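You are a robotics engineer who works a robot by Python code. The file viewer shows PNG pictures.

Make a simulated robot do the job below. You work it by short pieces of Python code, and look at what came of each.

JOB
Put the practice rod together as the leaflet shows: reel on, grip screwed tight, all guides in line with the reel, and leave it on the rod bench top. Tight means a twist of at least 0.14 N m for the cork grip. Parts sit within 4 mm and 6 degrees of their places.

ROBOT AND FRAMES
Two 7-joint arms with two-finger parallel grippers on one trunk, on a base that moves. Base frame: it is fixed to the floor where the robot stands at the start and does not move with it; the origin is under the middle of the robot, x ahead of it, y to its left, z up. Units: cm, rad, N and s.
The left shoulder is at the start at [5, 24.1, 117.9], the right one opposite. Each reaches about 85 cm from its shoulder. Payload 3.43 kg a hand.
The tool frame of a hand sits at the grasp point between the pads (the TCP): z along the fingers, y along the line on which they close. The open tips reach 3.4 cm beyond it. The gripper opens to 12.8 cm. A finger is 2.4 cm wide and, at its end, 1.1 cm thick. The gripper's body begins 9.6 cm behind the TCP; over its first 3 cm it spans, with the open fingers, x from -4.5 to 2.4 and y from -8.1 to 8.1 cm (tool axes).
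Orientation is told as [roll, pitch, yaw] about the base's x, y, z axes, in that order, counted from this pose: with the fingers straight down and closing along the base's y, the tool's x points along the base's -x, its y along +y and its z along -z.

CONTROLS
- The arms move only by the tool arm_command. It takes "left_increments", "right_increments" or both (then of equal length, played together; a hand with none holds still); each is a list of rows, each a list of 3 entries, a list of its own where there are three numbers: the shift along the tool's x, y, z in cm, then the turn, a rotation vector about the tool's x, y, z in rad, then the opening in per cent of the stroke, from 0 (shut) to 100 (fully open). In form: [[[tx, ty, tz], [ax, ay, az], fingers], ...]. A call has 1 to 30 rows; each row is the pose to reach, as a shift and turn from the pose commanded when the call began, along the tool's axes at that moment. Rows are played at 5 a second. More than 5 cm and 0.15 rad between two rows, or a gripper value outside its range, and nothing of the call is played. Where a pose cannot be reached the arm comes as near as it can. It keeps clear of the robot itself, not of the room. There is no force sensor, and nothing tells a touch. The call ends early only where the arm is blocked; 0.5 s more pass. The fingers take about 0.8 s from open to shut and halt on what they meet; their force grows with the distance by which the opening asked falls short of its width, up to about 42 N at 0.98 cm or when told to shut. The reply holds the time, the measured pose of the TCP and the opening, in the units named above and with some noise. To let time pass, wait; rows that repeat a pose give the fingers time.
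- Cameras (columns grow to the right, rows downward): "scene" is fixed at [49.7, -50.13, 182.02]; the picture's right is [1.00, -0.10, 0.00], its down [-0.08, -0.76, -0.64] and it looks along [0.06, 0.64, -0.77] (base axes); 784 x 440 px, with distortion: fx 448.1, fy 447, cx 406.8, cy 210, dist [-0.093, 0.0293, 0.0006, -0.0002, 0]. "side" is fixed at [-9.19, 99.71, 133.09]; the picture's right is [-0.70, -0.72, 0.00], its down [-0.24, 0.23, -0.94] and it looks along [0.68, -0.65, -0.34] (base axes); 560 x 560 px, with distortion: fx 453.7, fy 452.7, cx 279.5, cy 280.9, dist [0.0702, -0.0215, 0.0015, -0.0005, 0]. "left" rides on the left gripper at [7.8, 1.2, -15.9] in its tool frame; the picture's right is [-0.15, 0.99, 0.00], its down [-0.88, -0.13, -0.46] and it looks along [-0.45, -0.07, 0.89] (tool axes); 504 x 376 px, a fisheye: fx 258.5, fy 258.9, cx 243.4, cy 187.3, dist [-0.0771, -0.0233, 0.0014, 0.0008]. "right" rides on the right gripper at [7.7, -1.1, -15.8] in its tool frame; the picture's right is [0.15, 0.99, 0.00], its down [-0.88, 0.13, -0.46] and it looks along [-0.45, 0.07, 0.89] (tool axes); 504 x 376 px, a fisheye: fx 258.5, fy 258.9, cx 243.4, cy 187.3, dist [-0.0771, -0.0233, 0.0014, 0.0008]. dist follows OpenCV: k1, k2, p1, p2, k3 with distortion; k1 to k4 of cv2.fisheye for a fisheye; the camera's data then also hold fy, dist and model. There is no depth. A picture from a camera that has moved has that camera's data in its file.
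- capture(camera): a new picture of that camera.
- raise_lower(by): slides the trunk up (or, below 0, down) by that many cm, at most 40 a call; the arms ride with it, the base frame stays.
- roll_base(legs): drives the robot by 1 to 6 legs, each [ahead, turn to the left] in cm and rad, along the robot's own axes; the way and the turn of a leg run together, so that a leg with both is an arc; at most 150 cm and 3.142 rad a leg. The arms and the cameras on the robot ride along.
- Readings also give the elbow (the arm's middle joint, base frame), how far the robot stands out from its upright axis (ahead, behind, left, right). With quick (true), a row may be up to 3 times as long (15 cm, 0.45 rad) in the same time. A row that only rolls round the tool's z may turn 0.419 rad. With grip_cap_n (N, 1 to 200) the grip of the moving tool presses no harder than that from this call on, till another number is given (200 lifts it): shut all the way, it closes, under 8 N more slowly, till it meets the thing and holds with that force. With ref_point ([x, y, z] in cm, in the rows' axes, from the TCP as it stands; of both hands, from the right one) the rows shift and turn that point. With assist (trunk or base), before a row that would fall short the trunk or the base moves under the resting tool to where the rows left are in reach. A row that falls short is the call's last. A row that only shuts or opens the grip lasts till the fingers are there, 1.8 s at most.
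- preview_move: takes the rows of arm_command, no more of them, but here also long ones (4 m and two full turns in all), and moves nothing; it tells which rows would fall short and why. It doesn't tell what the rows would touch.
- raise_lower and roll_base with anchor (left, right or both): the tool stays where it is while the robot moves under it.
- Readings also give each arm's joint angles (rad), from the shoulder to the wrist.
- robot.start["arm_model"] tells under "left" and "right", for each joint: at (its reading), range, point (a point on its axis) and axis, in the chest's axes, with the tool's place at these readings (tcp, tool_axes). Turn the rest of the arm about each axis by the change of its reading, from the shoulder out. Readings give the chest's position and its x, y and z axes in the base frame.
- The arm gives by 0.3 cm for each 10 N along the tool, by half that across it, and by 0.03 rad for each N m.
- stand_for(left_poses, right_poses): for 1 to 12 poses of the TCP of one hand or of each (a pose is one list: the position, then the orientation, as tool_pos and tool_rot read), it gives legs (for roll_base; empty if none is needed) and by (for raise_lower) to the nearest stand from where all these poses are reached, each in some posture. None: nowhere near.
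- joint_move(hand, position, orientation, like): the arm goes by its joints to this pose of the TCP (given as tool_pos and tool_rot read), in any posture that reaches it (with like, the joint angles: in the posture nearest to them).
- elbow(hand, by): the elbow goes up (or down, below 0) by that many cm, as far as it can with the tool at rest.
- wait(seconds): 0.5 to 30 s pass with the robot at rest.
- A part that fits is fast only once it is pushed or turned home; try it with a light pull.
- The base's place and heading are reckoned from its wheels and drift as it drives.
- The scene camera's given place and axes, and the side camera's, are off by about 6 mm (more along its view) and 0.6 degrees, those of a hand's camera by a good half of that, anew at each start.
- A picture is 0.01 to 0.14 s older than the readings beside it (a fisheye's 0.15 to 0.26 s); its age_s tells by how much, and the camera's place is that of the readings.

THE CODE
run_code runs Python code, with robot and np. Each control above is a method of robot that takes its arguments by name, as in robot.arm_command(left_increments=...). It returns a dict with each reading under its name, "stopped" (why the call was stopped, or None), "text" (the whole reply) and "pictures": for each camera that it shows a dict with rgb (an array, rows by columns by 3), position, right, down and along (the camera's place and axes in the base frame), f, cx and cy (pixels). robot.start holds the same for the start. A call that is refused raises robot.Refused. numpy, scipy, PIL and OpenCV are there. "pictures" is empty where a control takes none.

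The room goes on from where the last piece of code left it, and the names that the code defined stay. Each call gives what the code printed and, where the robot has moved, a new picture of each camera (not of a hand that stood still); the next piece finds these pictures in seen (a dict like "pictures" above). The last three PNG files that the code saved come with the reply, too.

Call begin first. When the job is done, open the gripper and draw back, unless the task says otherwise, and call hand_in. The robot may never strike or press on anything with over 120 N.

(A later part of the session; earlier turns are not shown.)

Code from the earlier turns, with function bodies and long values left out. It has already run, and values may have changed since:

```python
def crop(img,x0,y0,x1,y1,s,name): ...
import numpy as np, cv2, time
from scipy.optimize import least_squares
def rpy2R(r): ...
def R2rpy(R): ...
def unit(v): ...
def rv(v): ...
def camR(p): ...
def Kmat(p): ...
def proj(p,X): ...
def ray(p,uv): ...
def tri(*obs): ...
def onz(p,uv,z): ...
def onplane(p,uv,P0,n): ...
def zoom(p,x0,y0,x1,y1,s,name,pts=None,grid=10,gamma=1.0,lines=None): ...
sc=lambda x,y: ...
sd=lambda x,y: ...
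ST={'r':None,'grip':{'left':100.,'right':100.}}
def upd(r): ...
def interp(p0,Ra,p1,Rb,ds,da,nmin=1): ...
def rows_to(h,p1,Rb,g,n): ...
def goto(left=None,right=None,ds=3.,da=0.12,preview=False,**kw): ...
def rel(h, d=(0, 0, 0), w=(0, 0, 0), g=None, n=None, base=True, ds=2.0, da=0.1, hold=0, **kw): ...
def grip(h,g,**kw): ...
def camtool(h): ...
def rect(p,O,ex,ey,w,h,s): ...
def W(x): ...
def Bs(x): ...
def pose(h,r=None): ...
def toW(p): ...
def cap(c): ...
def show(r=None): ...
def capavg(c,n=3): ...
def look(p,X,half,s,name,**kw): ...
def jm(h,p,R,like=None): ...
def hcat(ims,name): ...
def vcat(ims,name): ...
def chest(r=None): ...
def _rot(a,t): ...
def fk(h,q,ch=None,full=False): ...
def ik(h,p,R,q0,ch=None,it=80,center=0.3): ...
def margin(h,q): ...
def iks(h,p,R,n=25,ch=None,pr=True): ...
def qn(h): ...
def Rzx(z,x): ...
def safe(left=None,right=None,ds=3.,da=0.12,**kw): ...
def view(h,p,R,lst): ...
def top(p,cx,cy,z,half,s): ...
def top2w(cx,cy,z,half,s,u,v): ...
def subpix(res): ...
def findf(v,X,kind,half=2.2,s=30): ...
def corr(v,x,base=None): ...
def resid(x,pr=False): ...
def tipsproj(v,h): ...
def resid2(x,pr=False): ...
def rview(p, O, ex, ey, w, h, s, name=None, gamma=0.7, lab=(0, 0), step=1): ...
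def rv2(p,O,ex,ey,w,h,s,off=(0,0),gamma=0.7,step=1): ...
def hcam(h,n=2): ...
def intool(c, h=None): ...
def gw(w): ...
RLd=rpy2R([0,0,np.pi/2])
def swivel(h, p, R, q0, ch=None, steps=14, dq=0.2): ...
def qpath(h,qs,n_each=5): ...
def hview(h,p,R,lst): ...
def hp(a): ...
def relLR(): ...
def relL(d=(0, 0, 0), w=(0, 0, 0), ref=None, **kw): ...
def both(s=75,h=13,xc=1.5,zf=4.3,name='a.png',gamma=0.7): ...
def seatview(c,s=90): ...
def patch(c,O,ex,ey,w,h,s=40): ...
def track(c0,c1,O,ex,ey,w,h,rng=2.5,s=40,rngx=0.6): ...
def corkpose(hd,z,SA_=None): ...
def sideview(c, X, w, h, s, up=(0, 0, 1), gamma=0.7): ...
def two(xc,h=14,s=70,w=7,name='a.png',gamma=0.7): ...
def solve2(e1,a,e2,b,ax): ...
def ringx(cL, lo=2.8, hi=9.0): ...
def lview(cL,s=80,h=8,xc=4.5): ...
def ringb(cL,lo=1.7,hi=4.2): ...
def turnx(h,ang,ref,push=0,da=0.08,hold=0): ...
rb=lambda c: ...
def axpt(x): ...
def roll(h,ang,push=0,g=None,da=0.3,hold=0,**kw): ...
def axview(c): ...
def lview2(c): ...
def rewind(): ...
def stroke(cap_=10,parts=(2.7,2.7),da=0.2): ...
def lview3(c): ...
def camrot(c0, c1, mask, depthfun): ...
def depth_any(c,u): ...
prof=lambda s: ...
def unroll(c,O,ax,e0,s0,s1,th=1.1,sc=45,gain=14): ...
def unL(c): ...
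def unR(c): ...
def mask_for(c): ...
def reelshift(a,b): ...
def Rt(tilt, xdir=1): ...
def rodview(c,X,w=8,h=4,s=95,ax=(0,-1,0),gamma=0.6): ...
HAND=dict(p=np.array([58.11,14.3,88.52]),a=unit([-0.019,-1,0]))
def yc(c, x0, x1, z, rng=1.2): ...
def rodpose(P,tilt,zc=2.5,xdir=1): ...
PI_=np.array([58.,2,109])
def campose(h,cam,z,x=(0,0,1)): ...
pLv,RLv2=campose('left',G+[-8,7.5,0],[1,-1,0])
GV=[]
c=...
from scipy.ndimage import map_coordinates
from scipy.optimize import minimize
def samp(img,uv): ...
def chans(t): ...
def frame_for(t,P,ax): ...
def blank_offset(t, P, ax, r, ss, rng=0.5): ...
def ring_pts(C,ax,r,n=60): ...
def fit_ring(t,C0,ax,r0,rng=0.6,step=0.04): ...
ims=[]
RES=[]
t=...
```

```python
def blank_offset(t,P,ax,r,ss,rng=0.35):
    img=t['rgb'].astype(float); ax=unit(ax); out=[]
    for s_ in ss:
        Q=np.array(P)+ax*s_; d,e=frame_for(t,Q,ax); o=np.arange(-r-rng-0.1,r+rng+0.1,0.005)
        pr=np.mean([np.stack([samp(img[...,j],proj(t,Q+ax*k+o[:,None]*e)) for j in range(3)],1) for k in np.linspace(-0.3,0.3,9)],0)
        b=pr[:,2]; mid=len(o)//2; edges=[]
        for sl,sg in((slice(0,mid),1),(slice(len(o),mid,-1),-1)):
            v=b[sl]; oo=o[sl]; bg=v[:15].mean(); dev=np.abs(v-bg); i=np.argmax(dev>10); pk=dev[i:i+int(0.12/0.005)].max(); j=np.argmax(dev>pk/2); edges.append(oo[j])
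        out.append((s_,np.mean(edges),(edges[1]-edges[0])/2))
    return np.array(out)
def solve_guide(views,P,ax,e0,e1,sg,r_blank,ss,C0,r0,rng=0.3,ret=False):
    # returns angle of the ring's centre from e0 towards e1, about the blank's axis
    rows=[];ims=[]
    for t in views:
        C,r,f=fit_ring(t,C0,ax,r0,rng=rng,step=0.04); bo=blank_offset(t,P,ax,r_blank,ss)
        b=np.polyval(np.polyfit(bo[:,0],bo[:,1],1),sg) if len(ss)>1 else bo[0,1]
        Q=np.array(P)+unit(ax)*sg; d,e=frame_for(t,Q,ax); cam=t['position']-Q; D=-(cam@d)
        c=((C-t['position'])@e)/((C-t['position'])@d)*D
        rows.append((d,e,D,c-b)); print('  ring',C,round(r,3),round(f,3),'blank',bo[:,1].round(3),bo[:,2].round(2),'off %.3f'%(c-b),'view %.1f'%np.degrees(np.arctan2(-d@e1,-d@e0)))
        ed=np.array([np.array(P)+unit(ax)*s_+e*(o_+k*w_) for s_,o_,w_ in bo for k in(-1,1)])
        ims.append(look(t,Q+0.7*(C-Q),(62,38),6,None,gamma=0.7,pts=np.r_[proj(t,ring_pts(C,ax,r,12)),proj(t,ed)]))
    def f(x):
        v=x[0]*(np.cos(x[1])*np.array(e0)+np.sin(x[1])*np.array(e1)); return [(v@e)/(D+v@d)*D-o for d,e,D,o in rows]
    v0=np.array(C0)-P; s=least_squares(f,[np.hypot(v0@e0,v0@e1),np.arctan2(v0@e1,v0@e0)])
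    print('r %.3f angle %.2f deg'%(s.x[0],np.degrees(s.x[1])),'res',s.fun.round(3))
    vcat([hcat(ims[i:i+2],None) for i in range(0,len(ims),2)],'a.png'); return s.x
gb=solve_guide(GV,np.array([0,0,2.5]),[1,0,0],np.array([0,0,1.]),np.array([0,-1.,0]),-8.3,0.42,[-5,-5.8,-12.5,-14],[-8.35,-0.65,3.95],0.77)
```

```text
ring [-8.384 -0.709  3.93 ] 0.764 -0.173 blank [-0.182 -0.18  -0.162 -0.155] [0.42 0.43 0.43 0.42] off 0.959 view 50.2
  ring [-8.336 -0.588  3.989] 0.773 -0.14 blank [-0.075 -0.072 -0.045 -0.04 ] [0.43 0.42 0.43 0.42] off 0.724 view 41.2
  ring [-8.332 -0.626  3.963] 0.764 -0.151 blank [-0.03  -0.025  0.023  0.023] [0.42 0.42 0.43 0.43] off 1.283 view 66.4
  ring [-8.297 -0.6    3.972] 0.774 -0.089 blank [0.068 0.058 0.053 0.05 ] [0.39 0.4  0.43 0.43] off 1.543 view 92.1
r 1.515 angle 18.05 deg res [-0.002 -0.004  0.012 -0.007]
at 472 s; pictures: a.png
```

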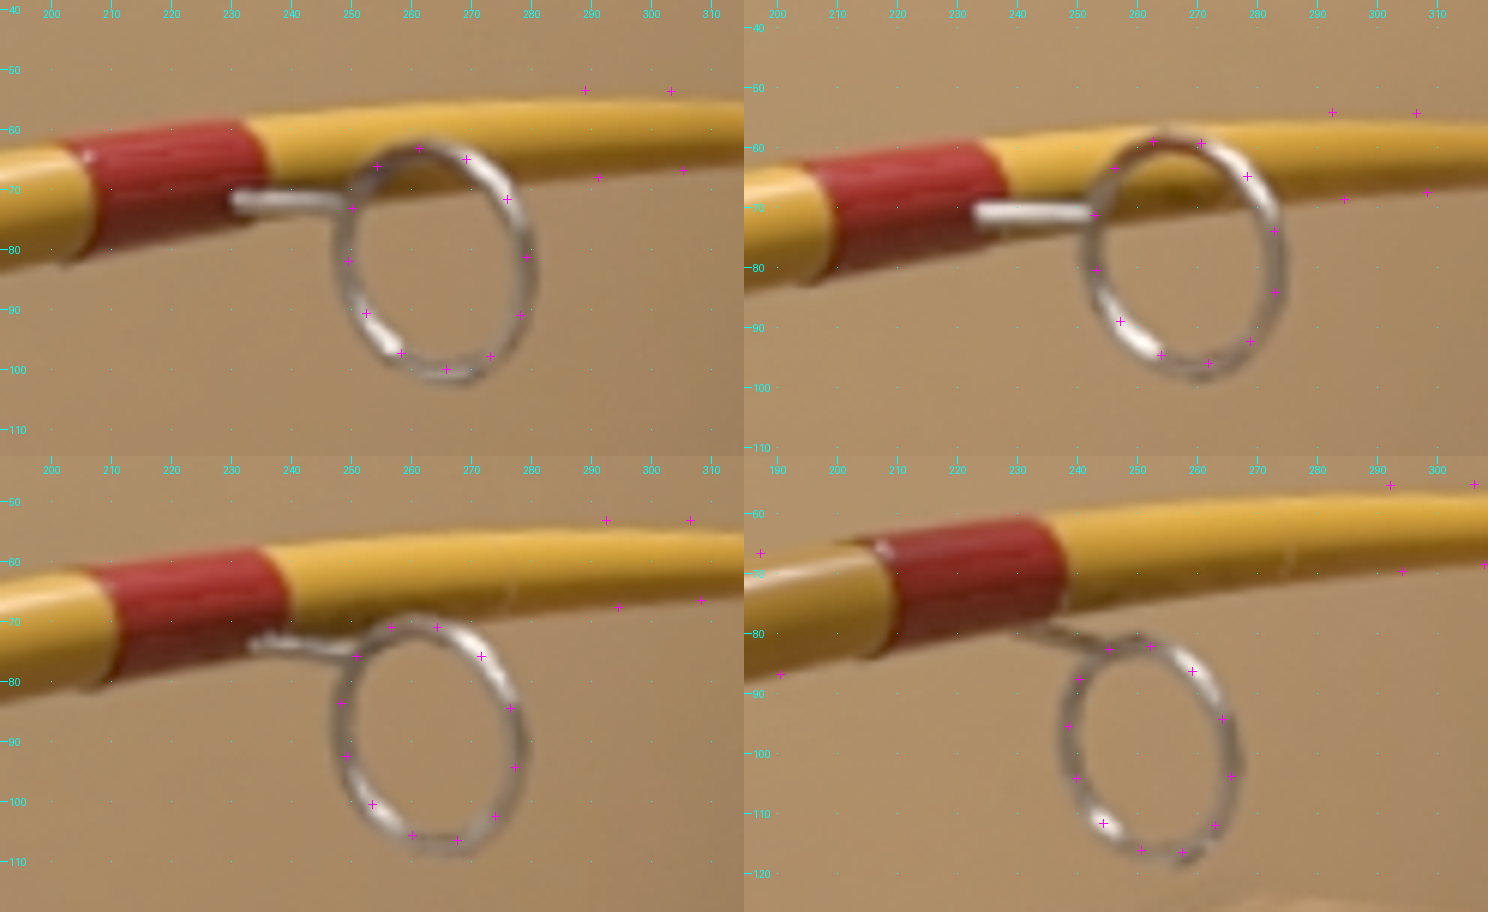

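```python
def blank_offset(t,P,ax,r,ss,rng=0.35):
    img=t['rgb'].astype(float)@[0.299,0.587,0.114]; ax=unit(ax); out=[]
    for s_ in ss:
        Q=np.array(P)+ax*s_; d,e=frame_for(t,Q,ax); o=np.arange(-r-rng-0.1,r+rng+0.1,0.005)
        b=np.mean([samp(img,proj(t,Q+ax*k+o[:,None]*e)) for k in np.linspace(-0.4,0.4,17)],0)
        px=np.linalg.norm(Q-t['position'])/258; mid=len(o)//2; edges=[]
        for sl in(slice(0,mid+20),slice(len(o),mid-20,-1)):
            v=b[sl]; oo=o[sl]; bg=v[:15].mean(); dv=v-bg; i=np.argmax(np.abs(dv)>9); dv=dv*np.sign(dv[i]); pk=dv[i:i+int(2.2*px/0.005)].max(); j=np.argmax(dv>pk/2); edges.append(oo[j])
        out.append((s_,np.mean(edges),(edges[1]-edges[0])/2))
    return np.array(out)
gb=solve_guide(GV,np.array([0,0,2.5]),[1,0,0],np.array([0,0,1.]),np.array([0,-1.,0]),-8.3,0.42,[-5,-5.8,-12.5,-14],[-8.35,-0.65,3.95],0.77)
```

```text
ring [-8.384 -0.709  3.93 ] 0.764 -0.173 blank [-0.145 -0.14  -0.11  -0.105] [0.39 0.39 0.38 0.37] off 0.915 view 50.2
  ring [-8.336 -0.588  3.989] 0.773 -0.14 blank [-0.037 -0.03   0.     0.008] [0.39 0.39 0.38 0.37] off 0.682 view 41.2
  ring [-8.332 -0.626  3.963] 0.764 -0.151 blank [0.01  0.018 0.073 0.083] [0.39 0.39 0.38 0.37] off 1.237 view 66.4
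  ring [-8.297 -0.6    3.972] 0.774 -0.089 blank [0.123 0.125 0.105 0.113] [0.34 0.34 0.38 0.37] off 1.483 view 92.1
r 1.465 angle 18.36 deg res [-0.003  0.001  0.004 -0.002]
at 472 s; pictures: a.png
```

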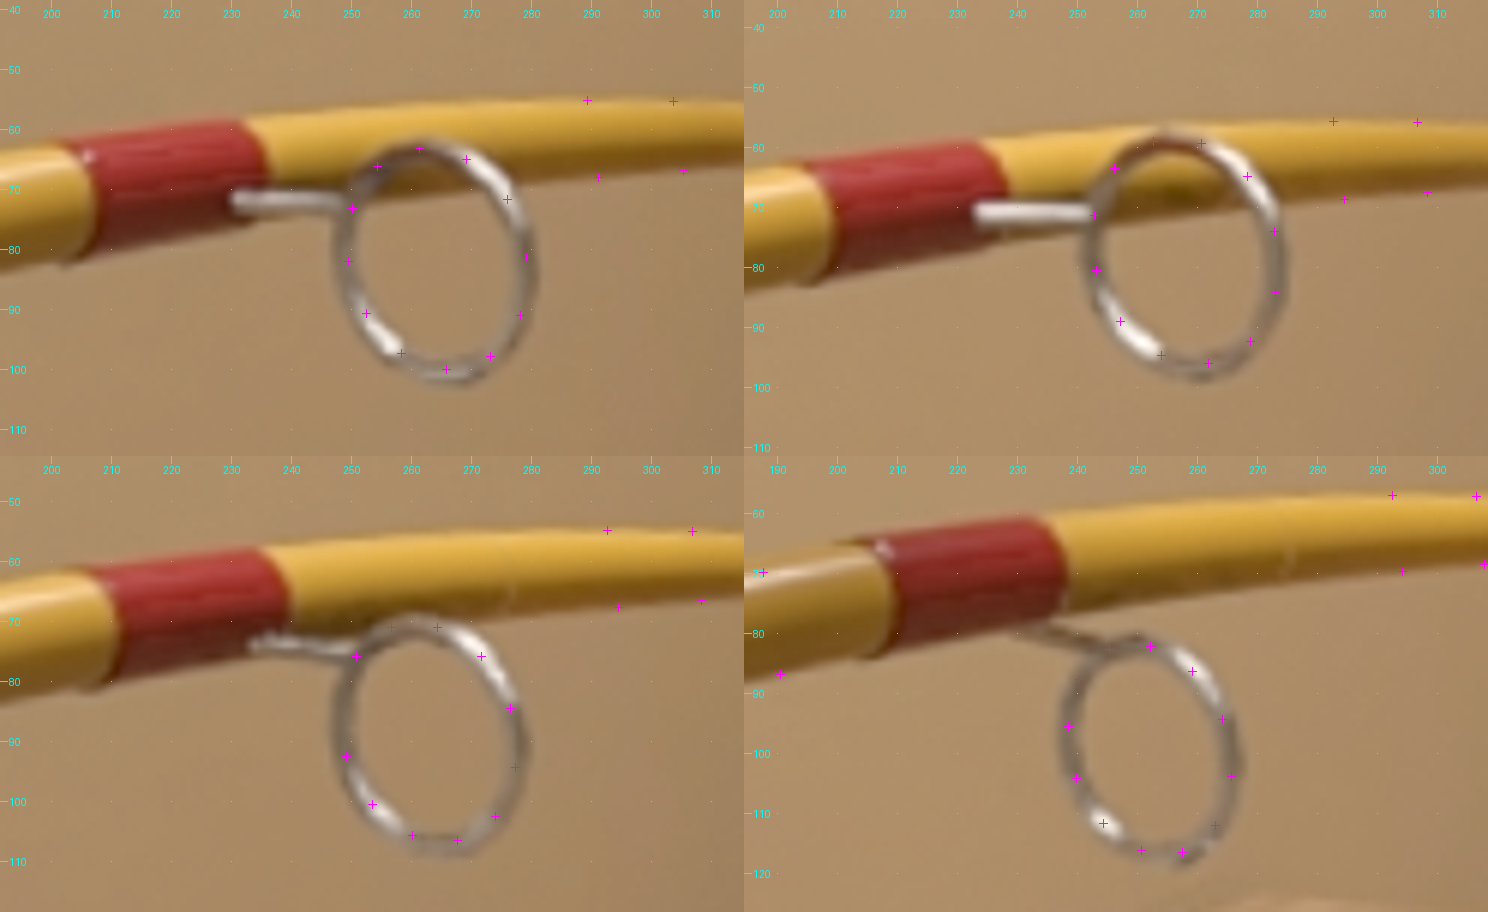

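```python
DG=np.radians(18.4)
safe(left=([pLv[0],20,102],RLv2),ds=2)
safe(left=([64,40,108],Rzx([0.9,-0.45,0],[0,0,1]))); 
safe(right=rodpose([68,-12,106],0.38))
safe(left=([62,36,108],RLd,gw(6))); show()
RLh=Rzx([0,0,-1],HAND['a'])
safe(left=(HAND['p']+[0,0,8.5],RLh)); upd(robot.wait(seconds=0.5)); show()
c=hcam('left'); print(c['tool'][0]); rview(intool(c),[2,0,c['tool'][0][2]-88.52],[1,0,0],[0,-1,0],22,8,65,'a.png')
```

```text
off left [ 0.052  0.263 -0.28 ] 0.003
t 483.2 stopped None chest [ 17.845  10.181 122.06 ]
  left [ 62.08  36.07 108.02] [-0.004  0.003  1.577] w 5.95 q [ 2.21  0.51 -2.17  1.61 -1.02  1.33 -0.91] elb [ 38.  53. 138.]
  right [ 69.06 -12.17 108.27] [-0.375  0.001 -1.574] w 0.65 q [ 1.96  0.81 -1.93  1.32 -1.06  1.86 -0.88] elb [ 53. -29. 130.]
t 485.9 stopped None chest [ 17.828  10.166 122.22 ]
  left [58.13 14.39 97.08] [0.002 0.003 1.543] w 5.95 q [ 2.02 -0.02 -2.13  1.61 -1.07  1.04 -0.43] elb [ 46.  38. 135.]
  right [ 69.06 -12.17 108.27] [-0.375  0.001 -1.574] w 0.65 q [ 1.95  0.81 -1.93  1.32 -1.06  1.86 -0.88] elb [ 53. -29. 130.]
[58.104 14.358 97.026]
at 486 s; pictures: scene, right, left, side, a.png
```

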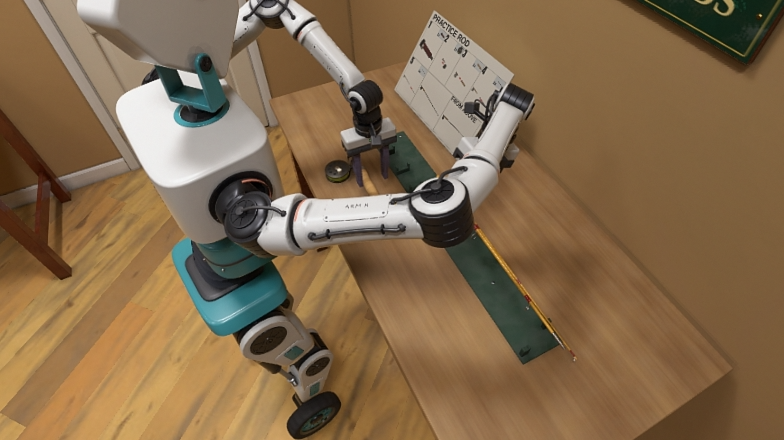

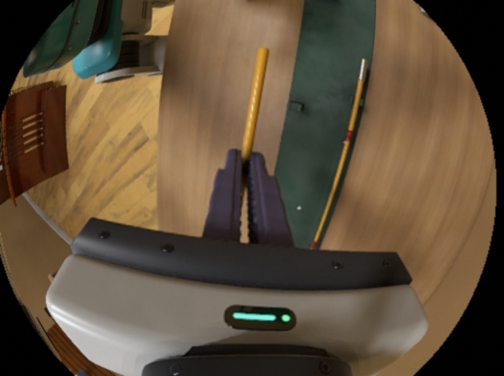

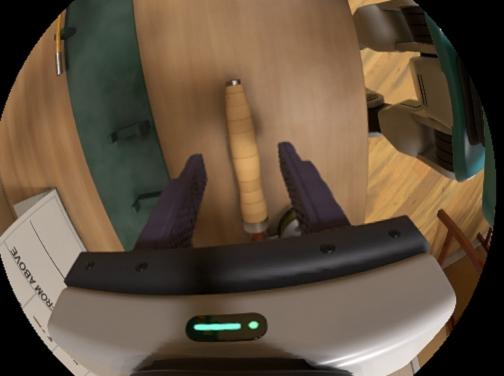

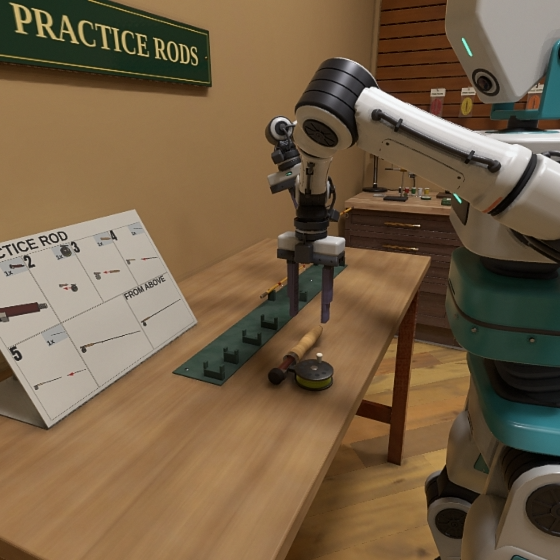

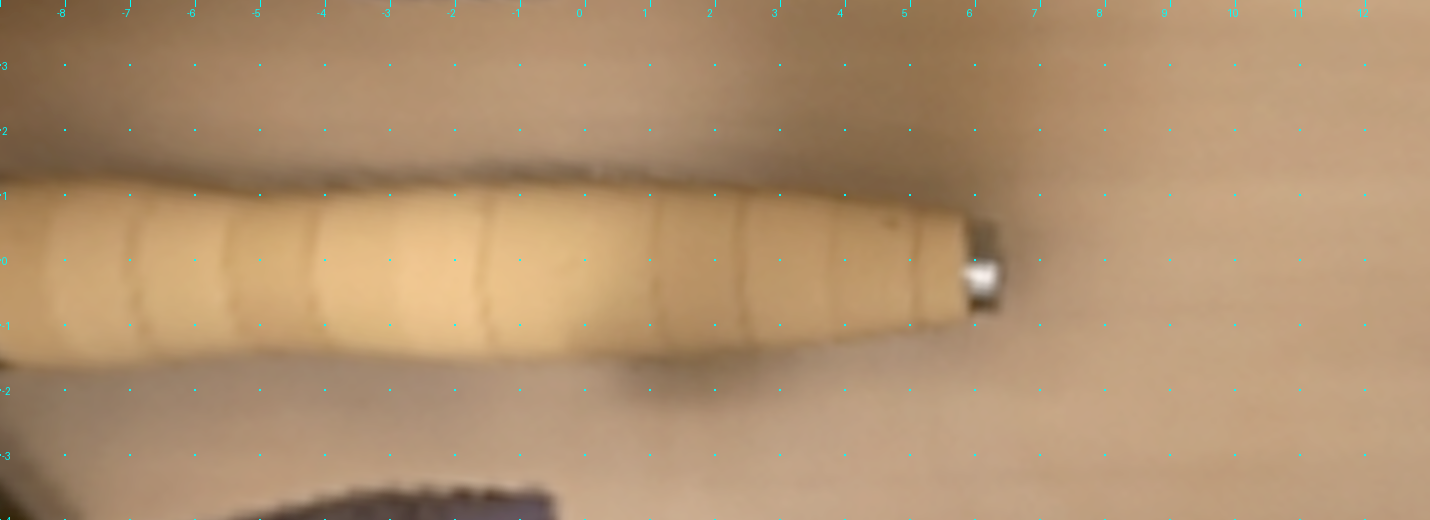

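```python
rel('left',[-1.0,0.13,3.5],base=False,ds=1.2); upd(robot.wait(seconds=0.5)); c=hcam('left'); print(c['tool'][0])
rel('left',[0,0,90.78-c['tool'][0][2]],ds=0.7); upd(robot.wait(seconds=0.5)); a=hcam('left'); print(a['tool'][0])
grip('left',0,grip_cap_n=42); upd(robot.wait(seconds=0.5)); b=hcam('left')
rel('left',[0,0,1.5],ds=0.5); upd(robot.wait(seconds=1)); c=hcam('left'); s1=cap('side')
show()
vcat([rview(intool(v),[1,0,2.2],[1,0,0],[0,-1,0],18,5,65) for v in(a,b,c)],'a.png')
zoom(s1,250,310,350,400,8,'b.png',grid=0)
```

```text
[57.866 15.255 93.581]
[57.905 15.411 90.676]
left width 2.55
t 493.2 stopped None chest [ 17.838  10.162 122.22 ]
  left [57.96 15.32 92.33] [-0.001 -0.001  1.543] w 2.55 q [ 1.94 -0.03 -2.19  1.62 -1.15  0.96 -0.4 ] elb [ 47.  38. 132.]
  right [ 69.06 -12.18 108.26] [-0.375  0.001 -1.574] w 0.65 q [ 1.95  0.81 -1.93  1.32 -1.06  1.86 -0.88] elb [ 53. -29. 130.]
at 493 s; pictures: scene, left, side, a.png, b.png
```

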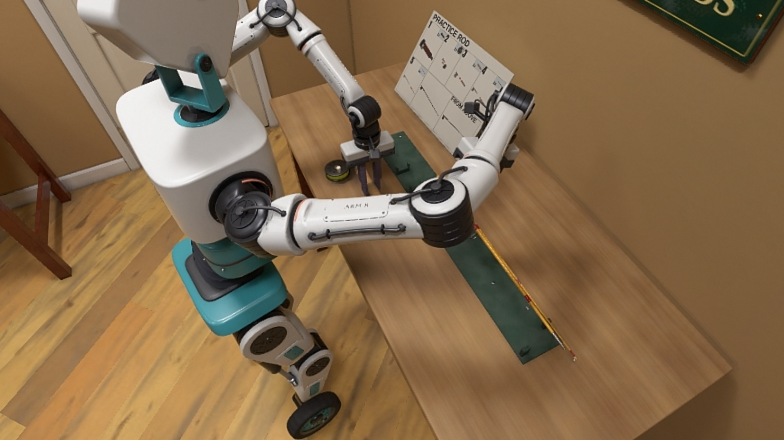

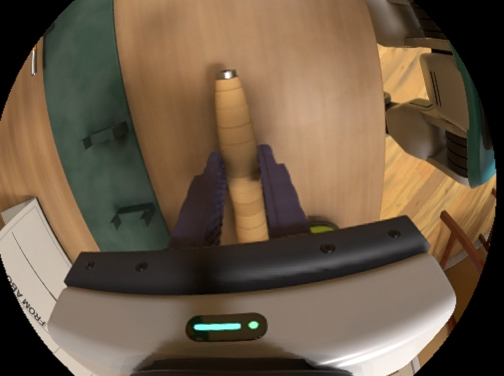

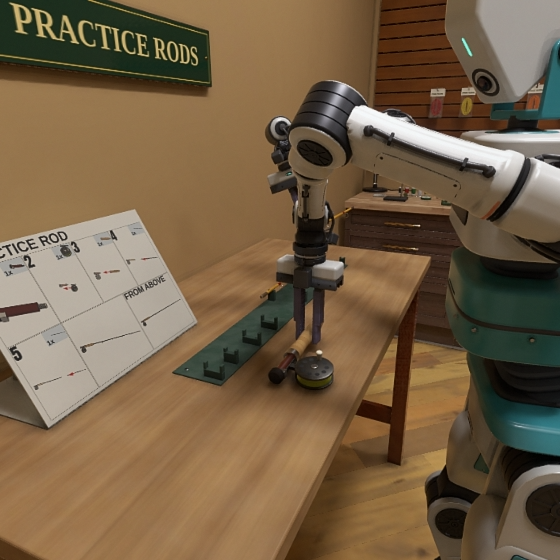

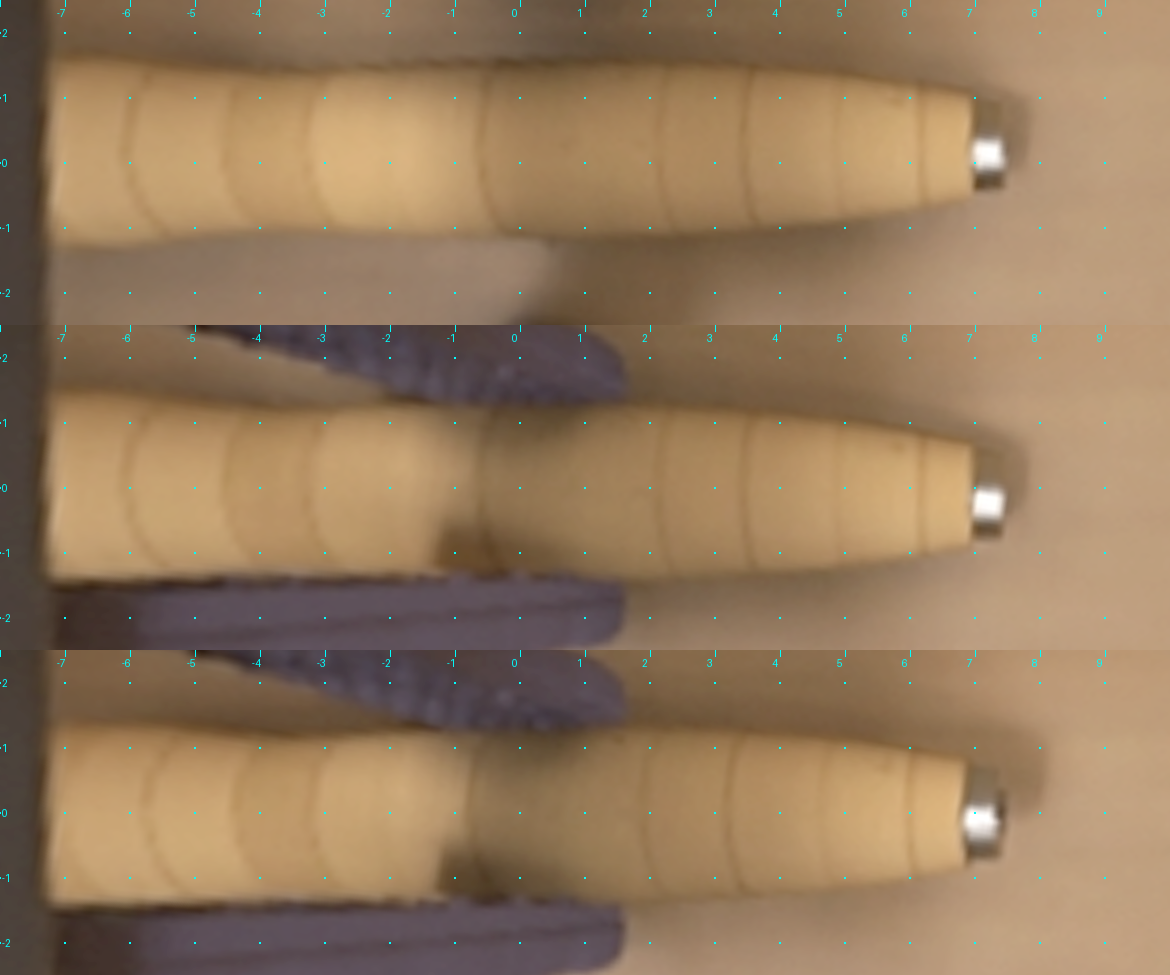

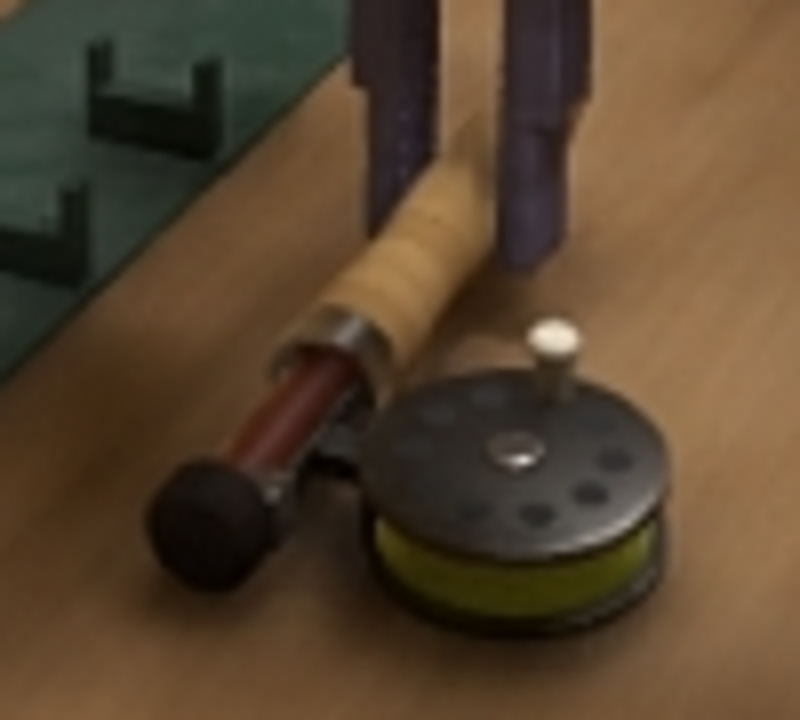

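```python
rel('left',[0,0,-1.45],ds=0.4); upd(robot.wait(seconds=0.5)); grip('left',gw(3.1)); grip('left',gw(5)); upd(robot.wait(seconds=0.5))
rel('left',[-4.25,0,-0.3],base=False,ds=1.0); upd(robot.wait(seconds=0.5)); a=hcam('left'); print(a['tool'][0])
rview(intool(a),[4,0,2.4],[1,0,0],[0,-1,0],22,6,65,'a.png')
```

```text
left width 3.04
left width 5.04
[57.959 19.491 91.024]
at 500 s; pictures: scene, left, side, a.png
```

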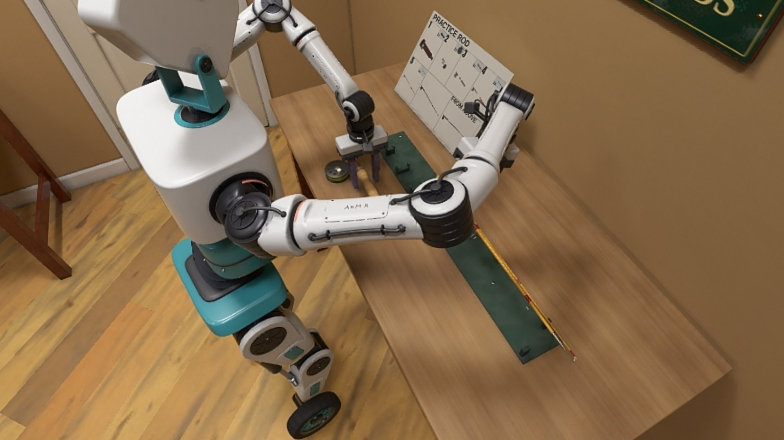

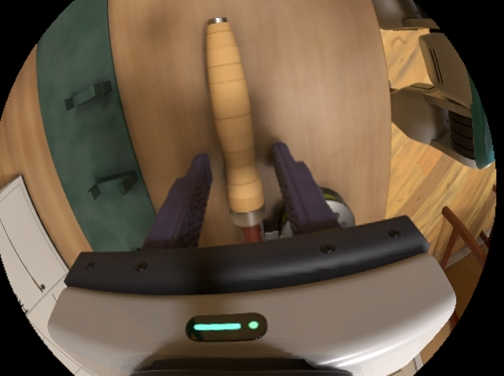

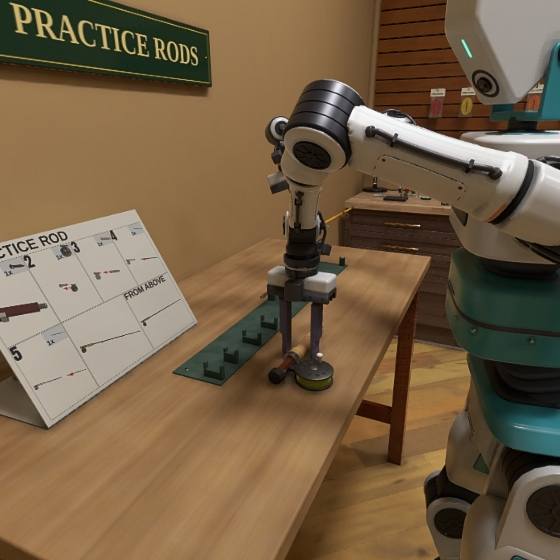

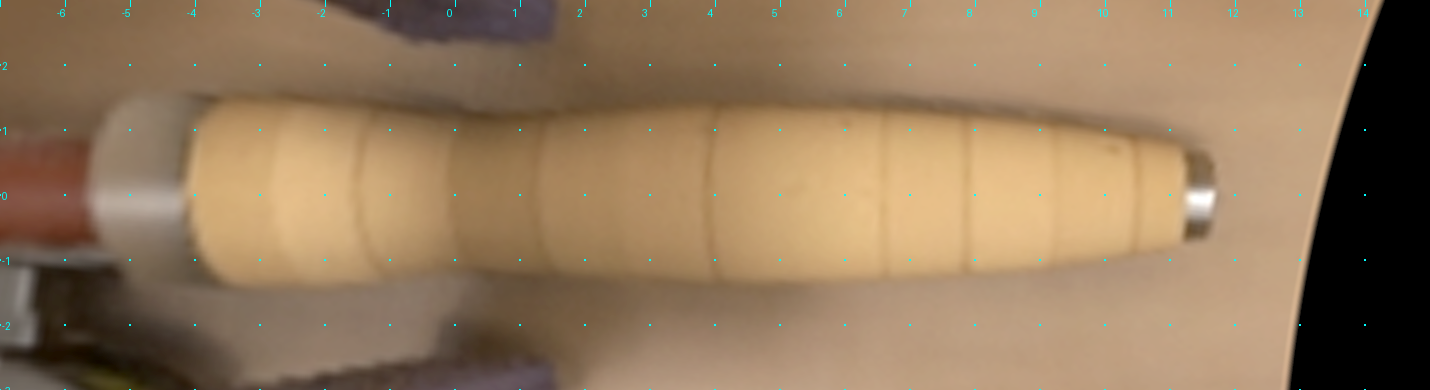

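```python
rel('left',[0,0,-0.25]); grip('left',0,grip_cap_n=200); upd(robot.wait(seconds=0.5)); b=hcam('left'); s0=cap('side'); print(b['tool'][0])
rel('left',[0,0,2],ds=0.5); upd(robot.wait(seconds=1.5)); c=hcam('left'); s1=cap('side')
show()
vcat([rview(intool(v),[4,0,2.3],[1,0,0],[0,-1,0],22,5,65) for v in(b,c)],'a.png')
hcat([zoom(s,250,310,350,400,7,None,grid=10) for s in(s0,s1)],'b.png')
```

```text
left width 2.48
[58.002 19.409 90.872]
t 504.8 stopped None chest [ 17.853  10.092 122.02 ]
  left [58.05 19.74 92.98] [0.001 0.003 1.546] w 2.48 q [ 1.98  0.09 -2.22  1.7  -1.16  0.95 -0.46] elb [ 46.  42. 133.]
  right [ 69.07 -12.17 108.26] [-0.375  0.001 -1.574] w 0.65 q [ 1.96  0.81 -1.93  1.32 -1.06  1.86 -0.87] elb [ 53. -29. 130.]
at 505 s; pictures: scene, left, side, a.png, b.png
```

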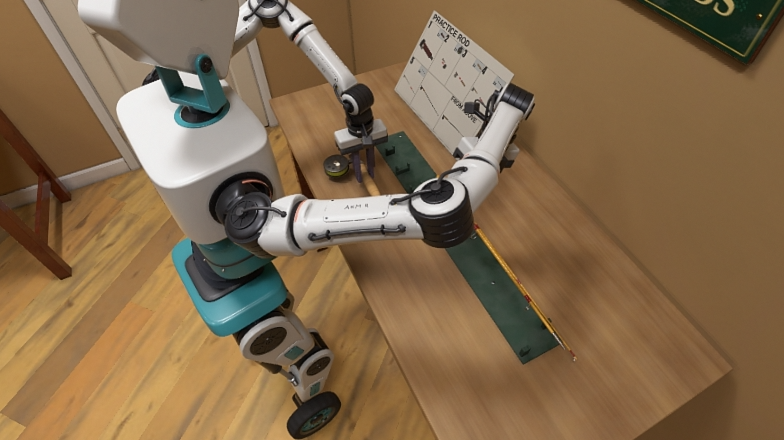

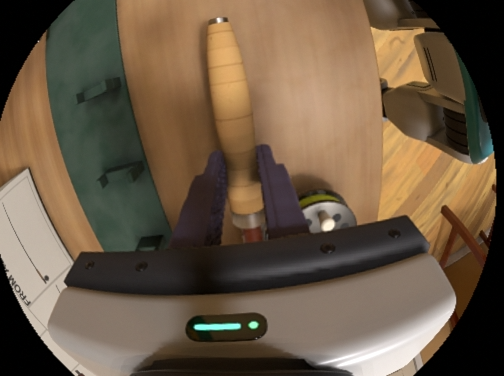

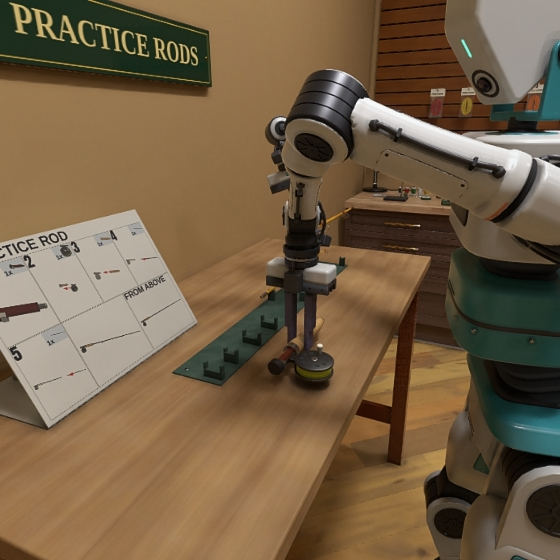

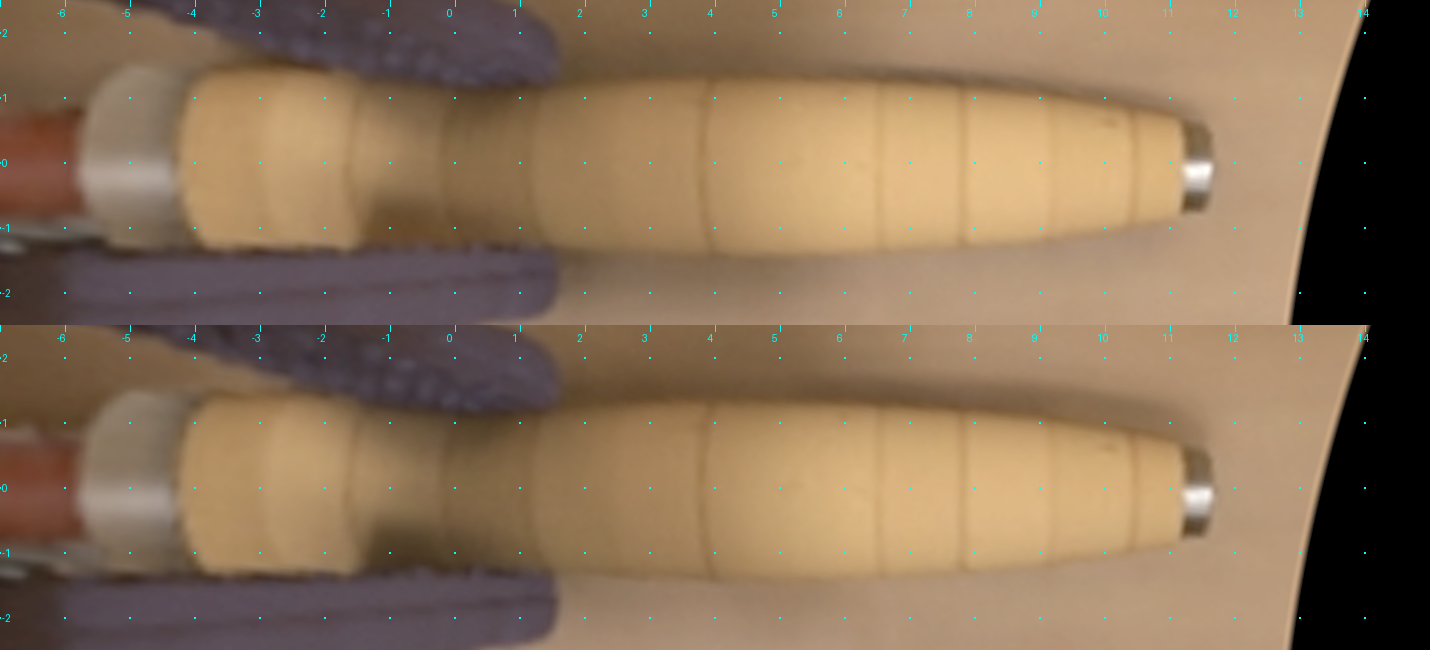

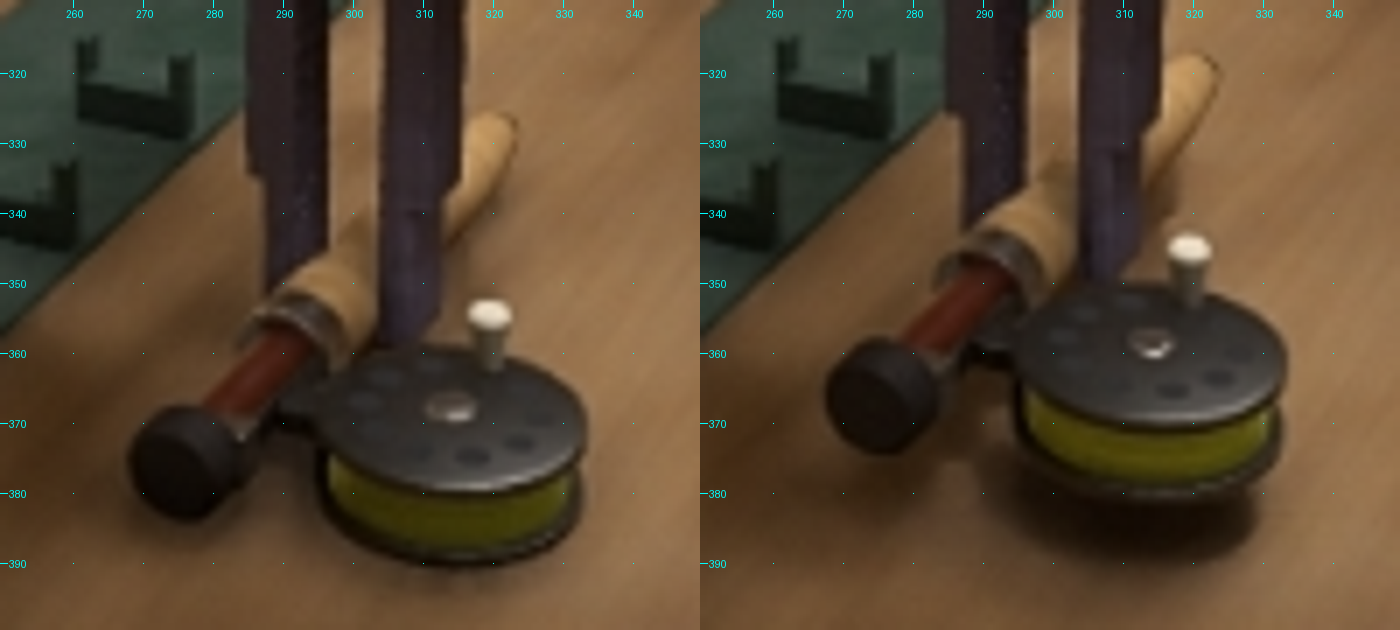

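```python
LH0=c
def knob(c0,c1):
    T=c0['rgb'][205:226,312:352].astype(np.float32); I=c1['rgb'][195:232,300:364].astype(np.float32)
    x,y,m=subpix(cv2.matchTemplate(I,T,cv2.TM_CCOEFF_NORMED)); return round(float(x-12),2),round(float(y-10),2),round(m,2)
rel('left',[0,0,9],ds=1.2)
thR=0.38; thL=thR+DG-np.radians(89.2); print(thL)
AX=np.array([66.,27,103.5])
r=safe(left=rodpose(AX,thL,2.33,-1),ds=1.5,da=0.08); show()
r=safe(right=rodpose(AX+[0,-11.7-6-9.7,0],thR),ds=2)
r=safe(right=rodpose(AX+[0,-11.7-3-9.7,0],thR),ds=1.5); upd(robot.wait(seconds=0.5)); show()
def joint_view(X,w=20,h=5,s=75,ax=None,name='a.png',gamma=0.7,n=3):
    cR=hcam('right',n); cL=hcam('left',n); ax=np.array([0,-1.,0]) if ax is None else ax
    es=[]; ims=[]
    for c in(cL,cR):
        d,e=frame_for(c,X,ax); es.append(e); ims.append(rv2(c,X,ax,e,w,h,s,gamma=gamma))
    vcat(ims,name); print('eL',es[0],'eR',es[1]); return cL,cR,es[0],es[1]
cL,cR,eL,eR=joint_view(AX+[0,-11.7,0],w=24,h=6,s=62); print(knob(LH0,cL))
```

```text
-0.8556931104119853
t 509.3 stopped None chest [ 17.99   10.221 122.13 ]
  left [ 64.16  26.82 105.08] [-0.86  -0.001  1.574] w 2.48 q [ 2.21  0.39 -2.26  2.26 -2.36  1.03  0.44] elb [ 39.  50. 139.]
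  right [ 68.95 -12.03 108.26] [-0.375  0.001 -1.574] w 0.65 q [ 1.95  0.81 -1.93  1.32 -1.06  1.86 -0.87] elb [ 53. -29. 130.]
t 512.6 stopped None chest [ 17.928  10.202 122.02 ]
  left [ 64.15  26.82 105.07] [-0.857 -0.004  1.576] w 2.48 q [ 2.21  0.39 -2.26  2.26 -2.35  1.03  0.43] elb [ 39.  50. 139.]
  right [ 66.91   2.69 105.96] [-0.374  0.002 -1.566] w 0.65 q [ 1.87  0.52 -1.88  1.32 -0.97  1.71 -0.62] elb [ 57. -21. 130.]
eL [0.603 0.    0.797] eR [ 0.956  0.    -0.293]
(-1.91, -0.35, 0.55)
at 513 s; pictures: scene, right, left, side, a.png
```

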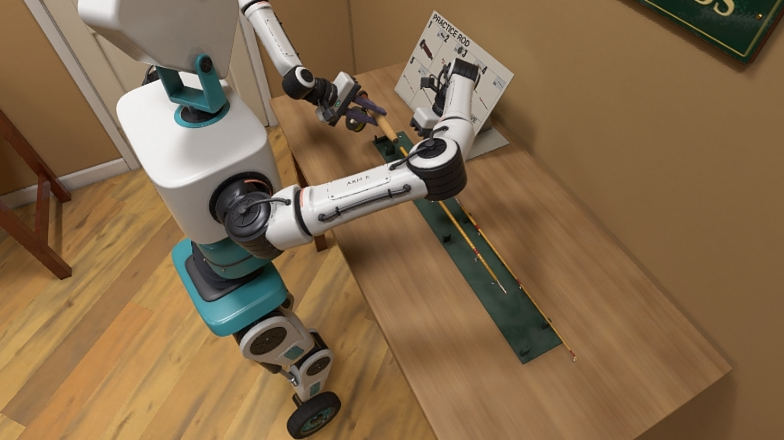

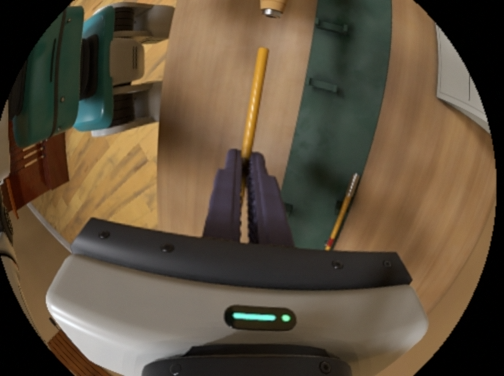

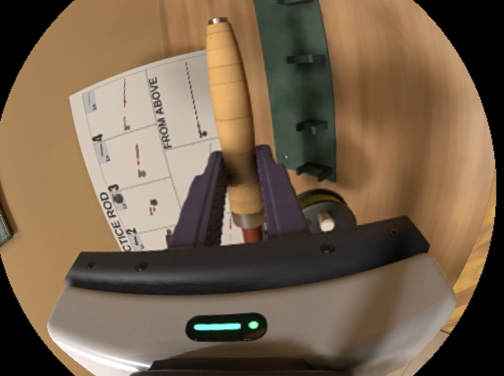

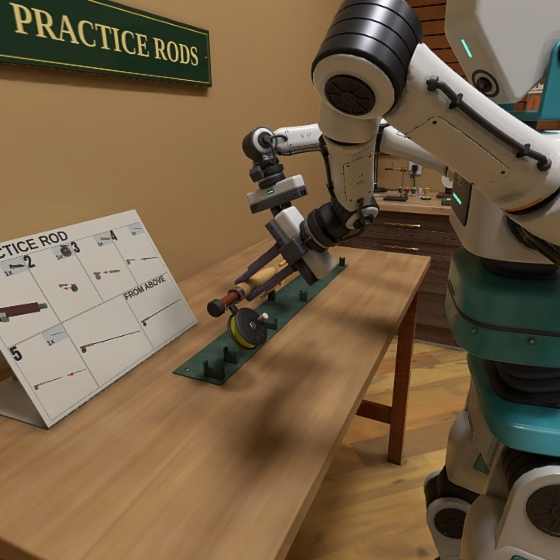

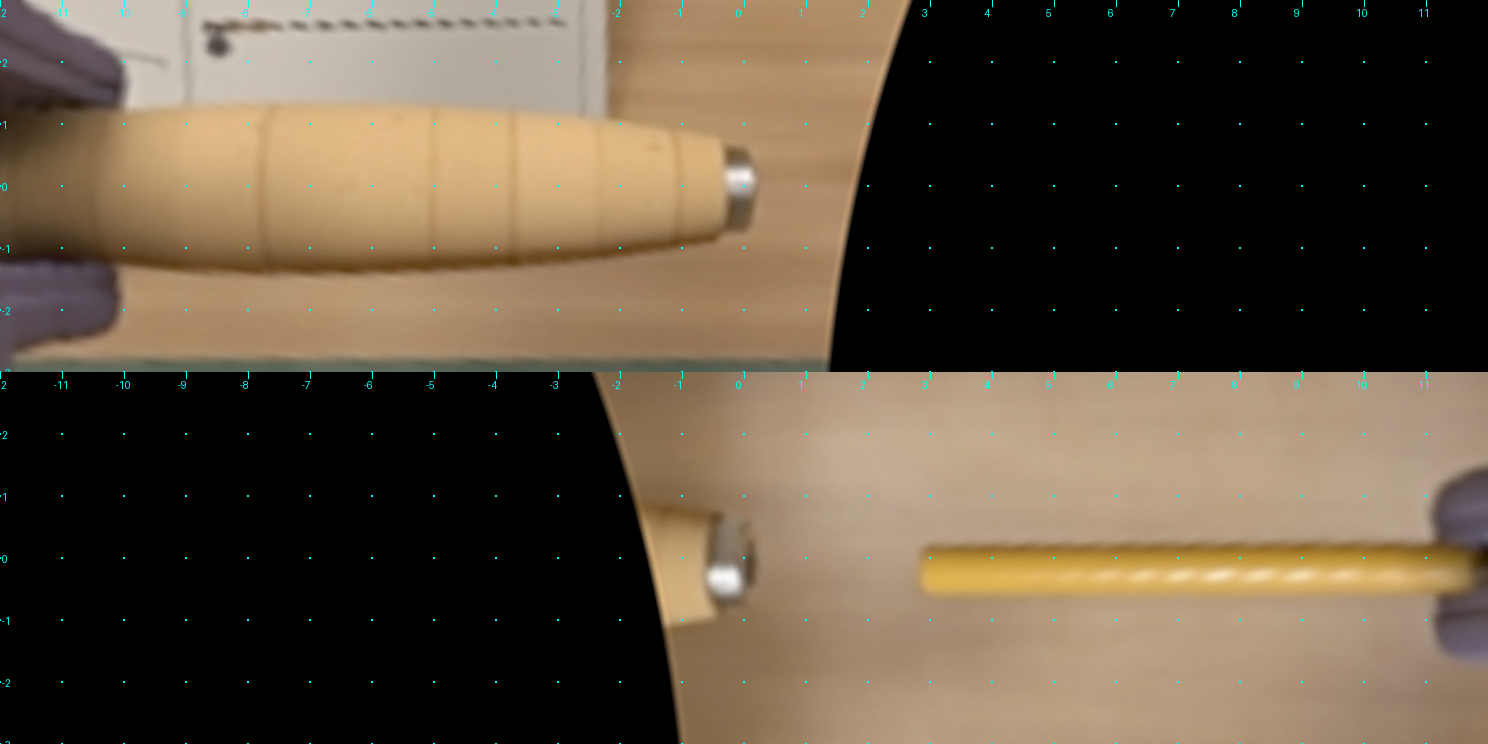

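```python
def reel_model(O,a,h):
    a=unit(a); h=unit(h); k=np.cross(h,a); C=np.array(O)+h*5.83; th=np.linspace(0,2*np.pi,73)
    circ=lambda c,r: c+r*(np.cos(th)[:,None]*a+np.sin(th)[:,None]*h)
    return [circ(C+k*1.3,3.6),circ(C-k*1.3,3.6),circ(C+a*2.48+k*2.95,0.52)]
def draw_reel(t,ms,box,s):
    return zoom(t,*box,s,None,gamma=0.7,lines=[proj(t,m) for m in ms])
e=np.radians(0.8); ms=reel_model([-7.5,0.0,2.33],[1,0,0],[0,np.cos(e),np.sin(e)])
hcat([draw_reel(intool(v),ms,(290,180,365,240),10) for v in(LH0,cL)],'a.png')
hcat([zoom(v,290,180,365,240,10,None,gamma=0.7) for v in(LH0,cL)],'b.png')
```

```text
at 513 s; pictures: a.png, b.png
```

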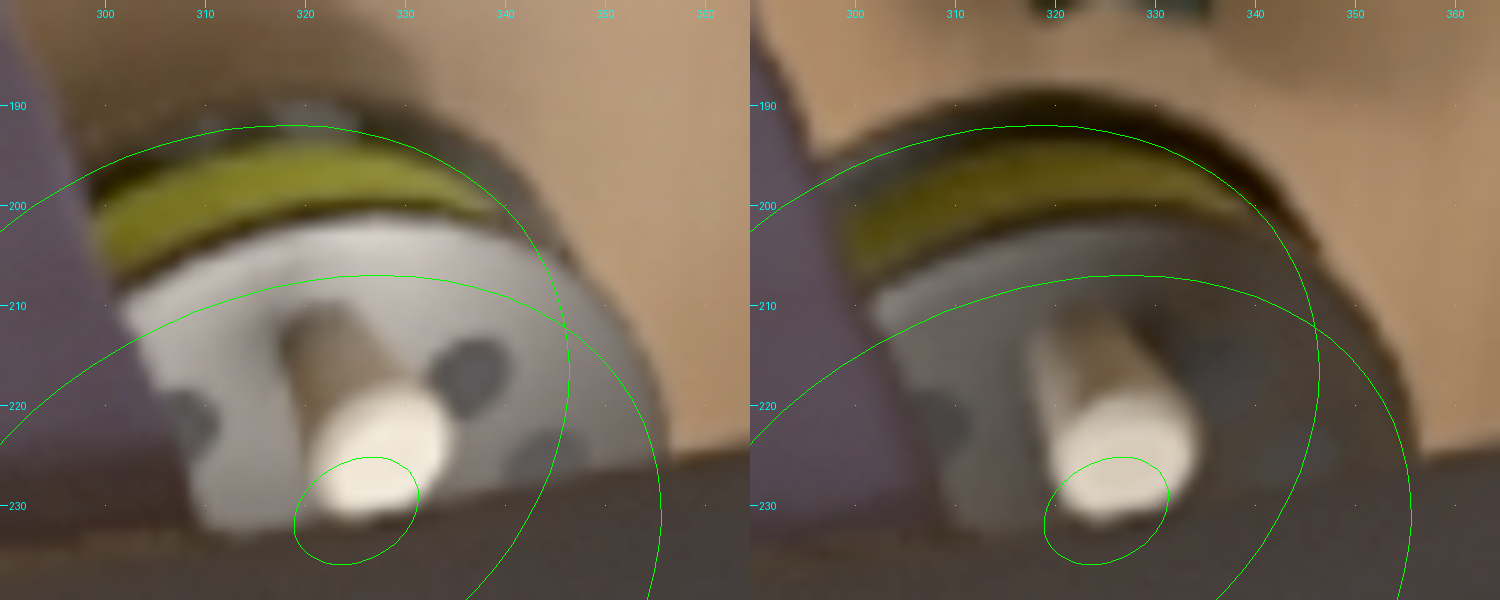

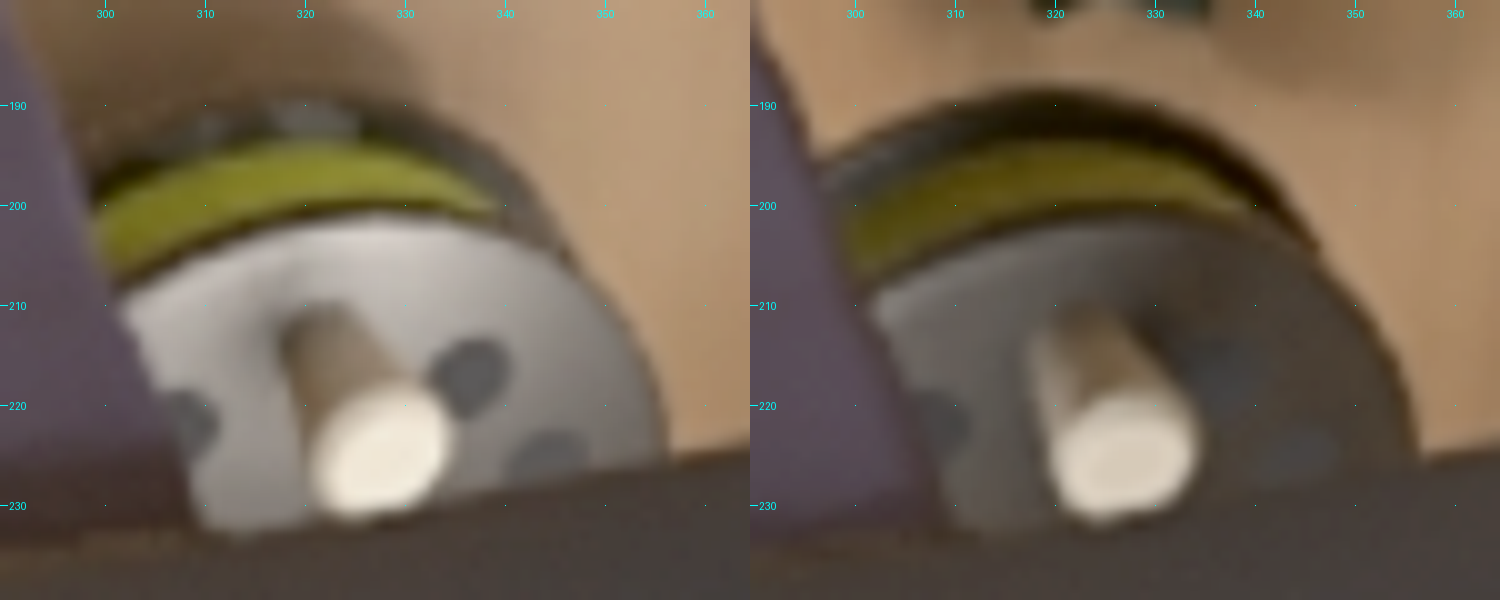

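```python
ms=reel_model([-7.5,0.0,2.33],[1,0,0],[0,np.cos(e),np.sin(e)])
vcat([hcat([zoom(v,290,180,365,240,7,None,gamma=0.7) for v in(a,b,LH0)],None),hcat([rview(intool(v),[-5,4,1.03],[1,0,0],[0,-1,0],8,12,65) for v in(a,b,LH0)],None)],'a.png')
```

```text
at 513 s; pictures: a.png
```

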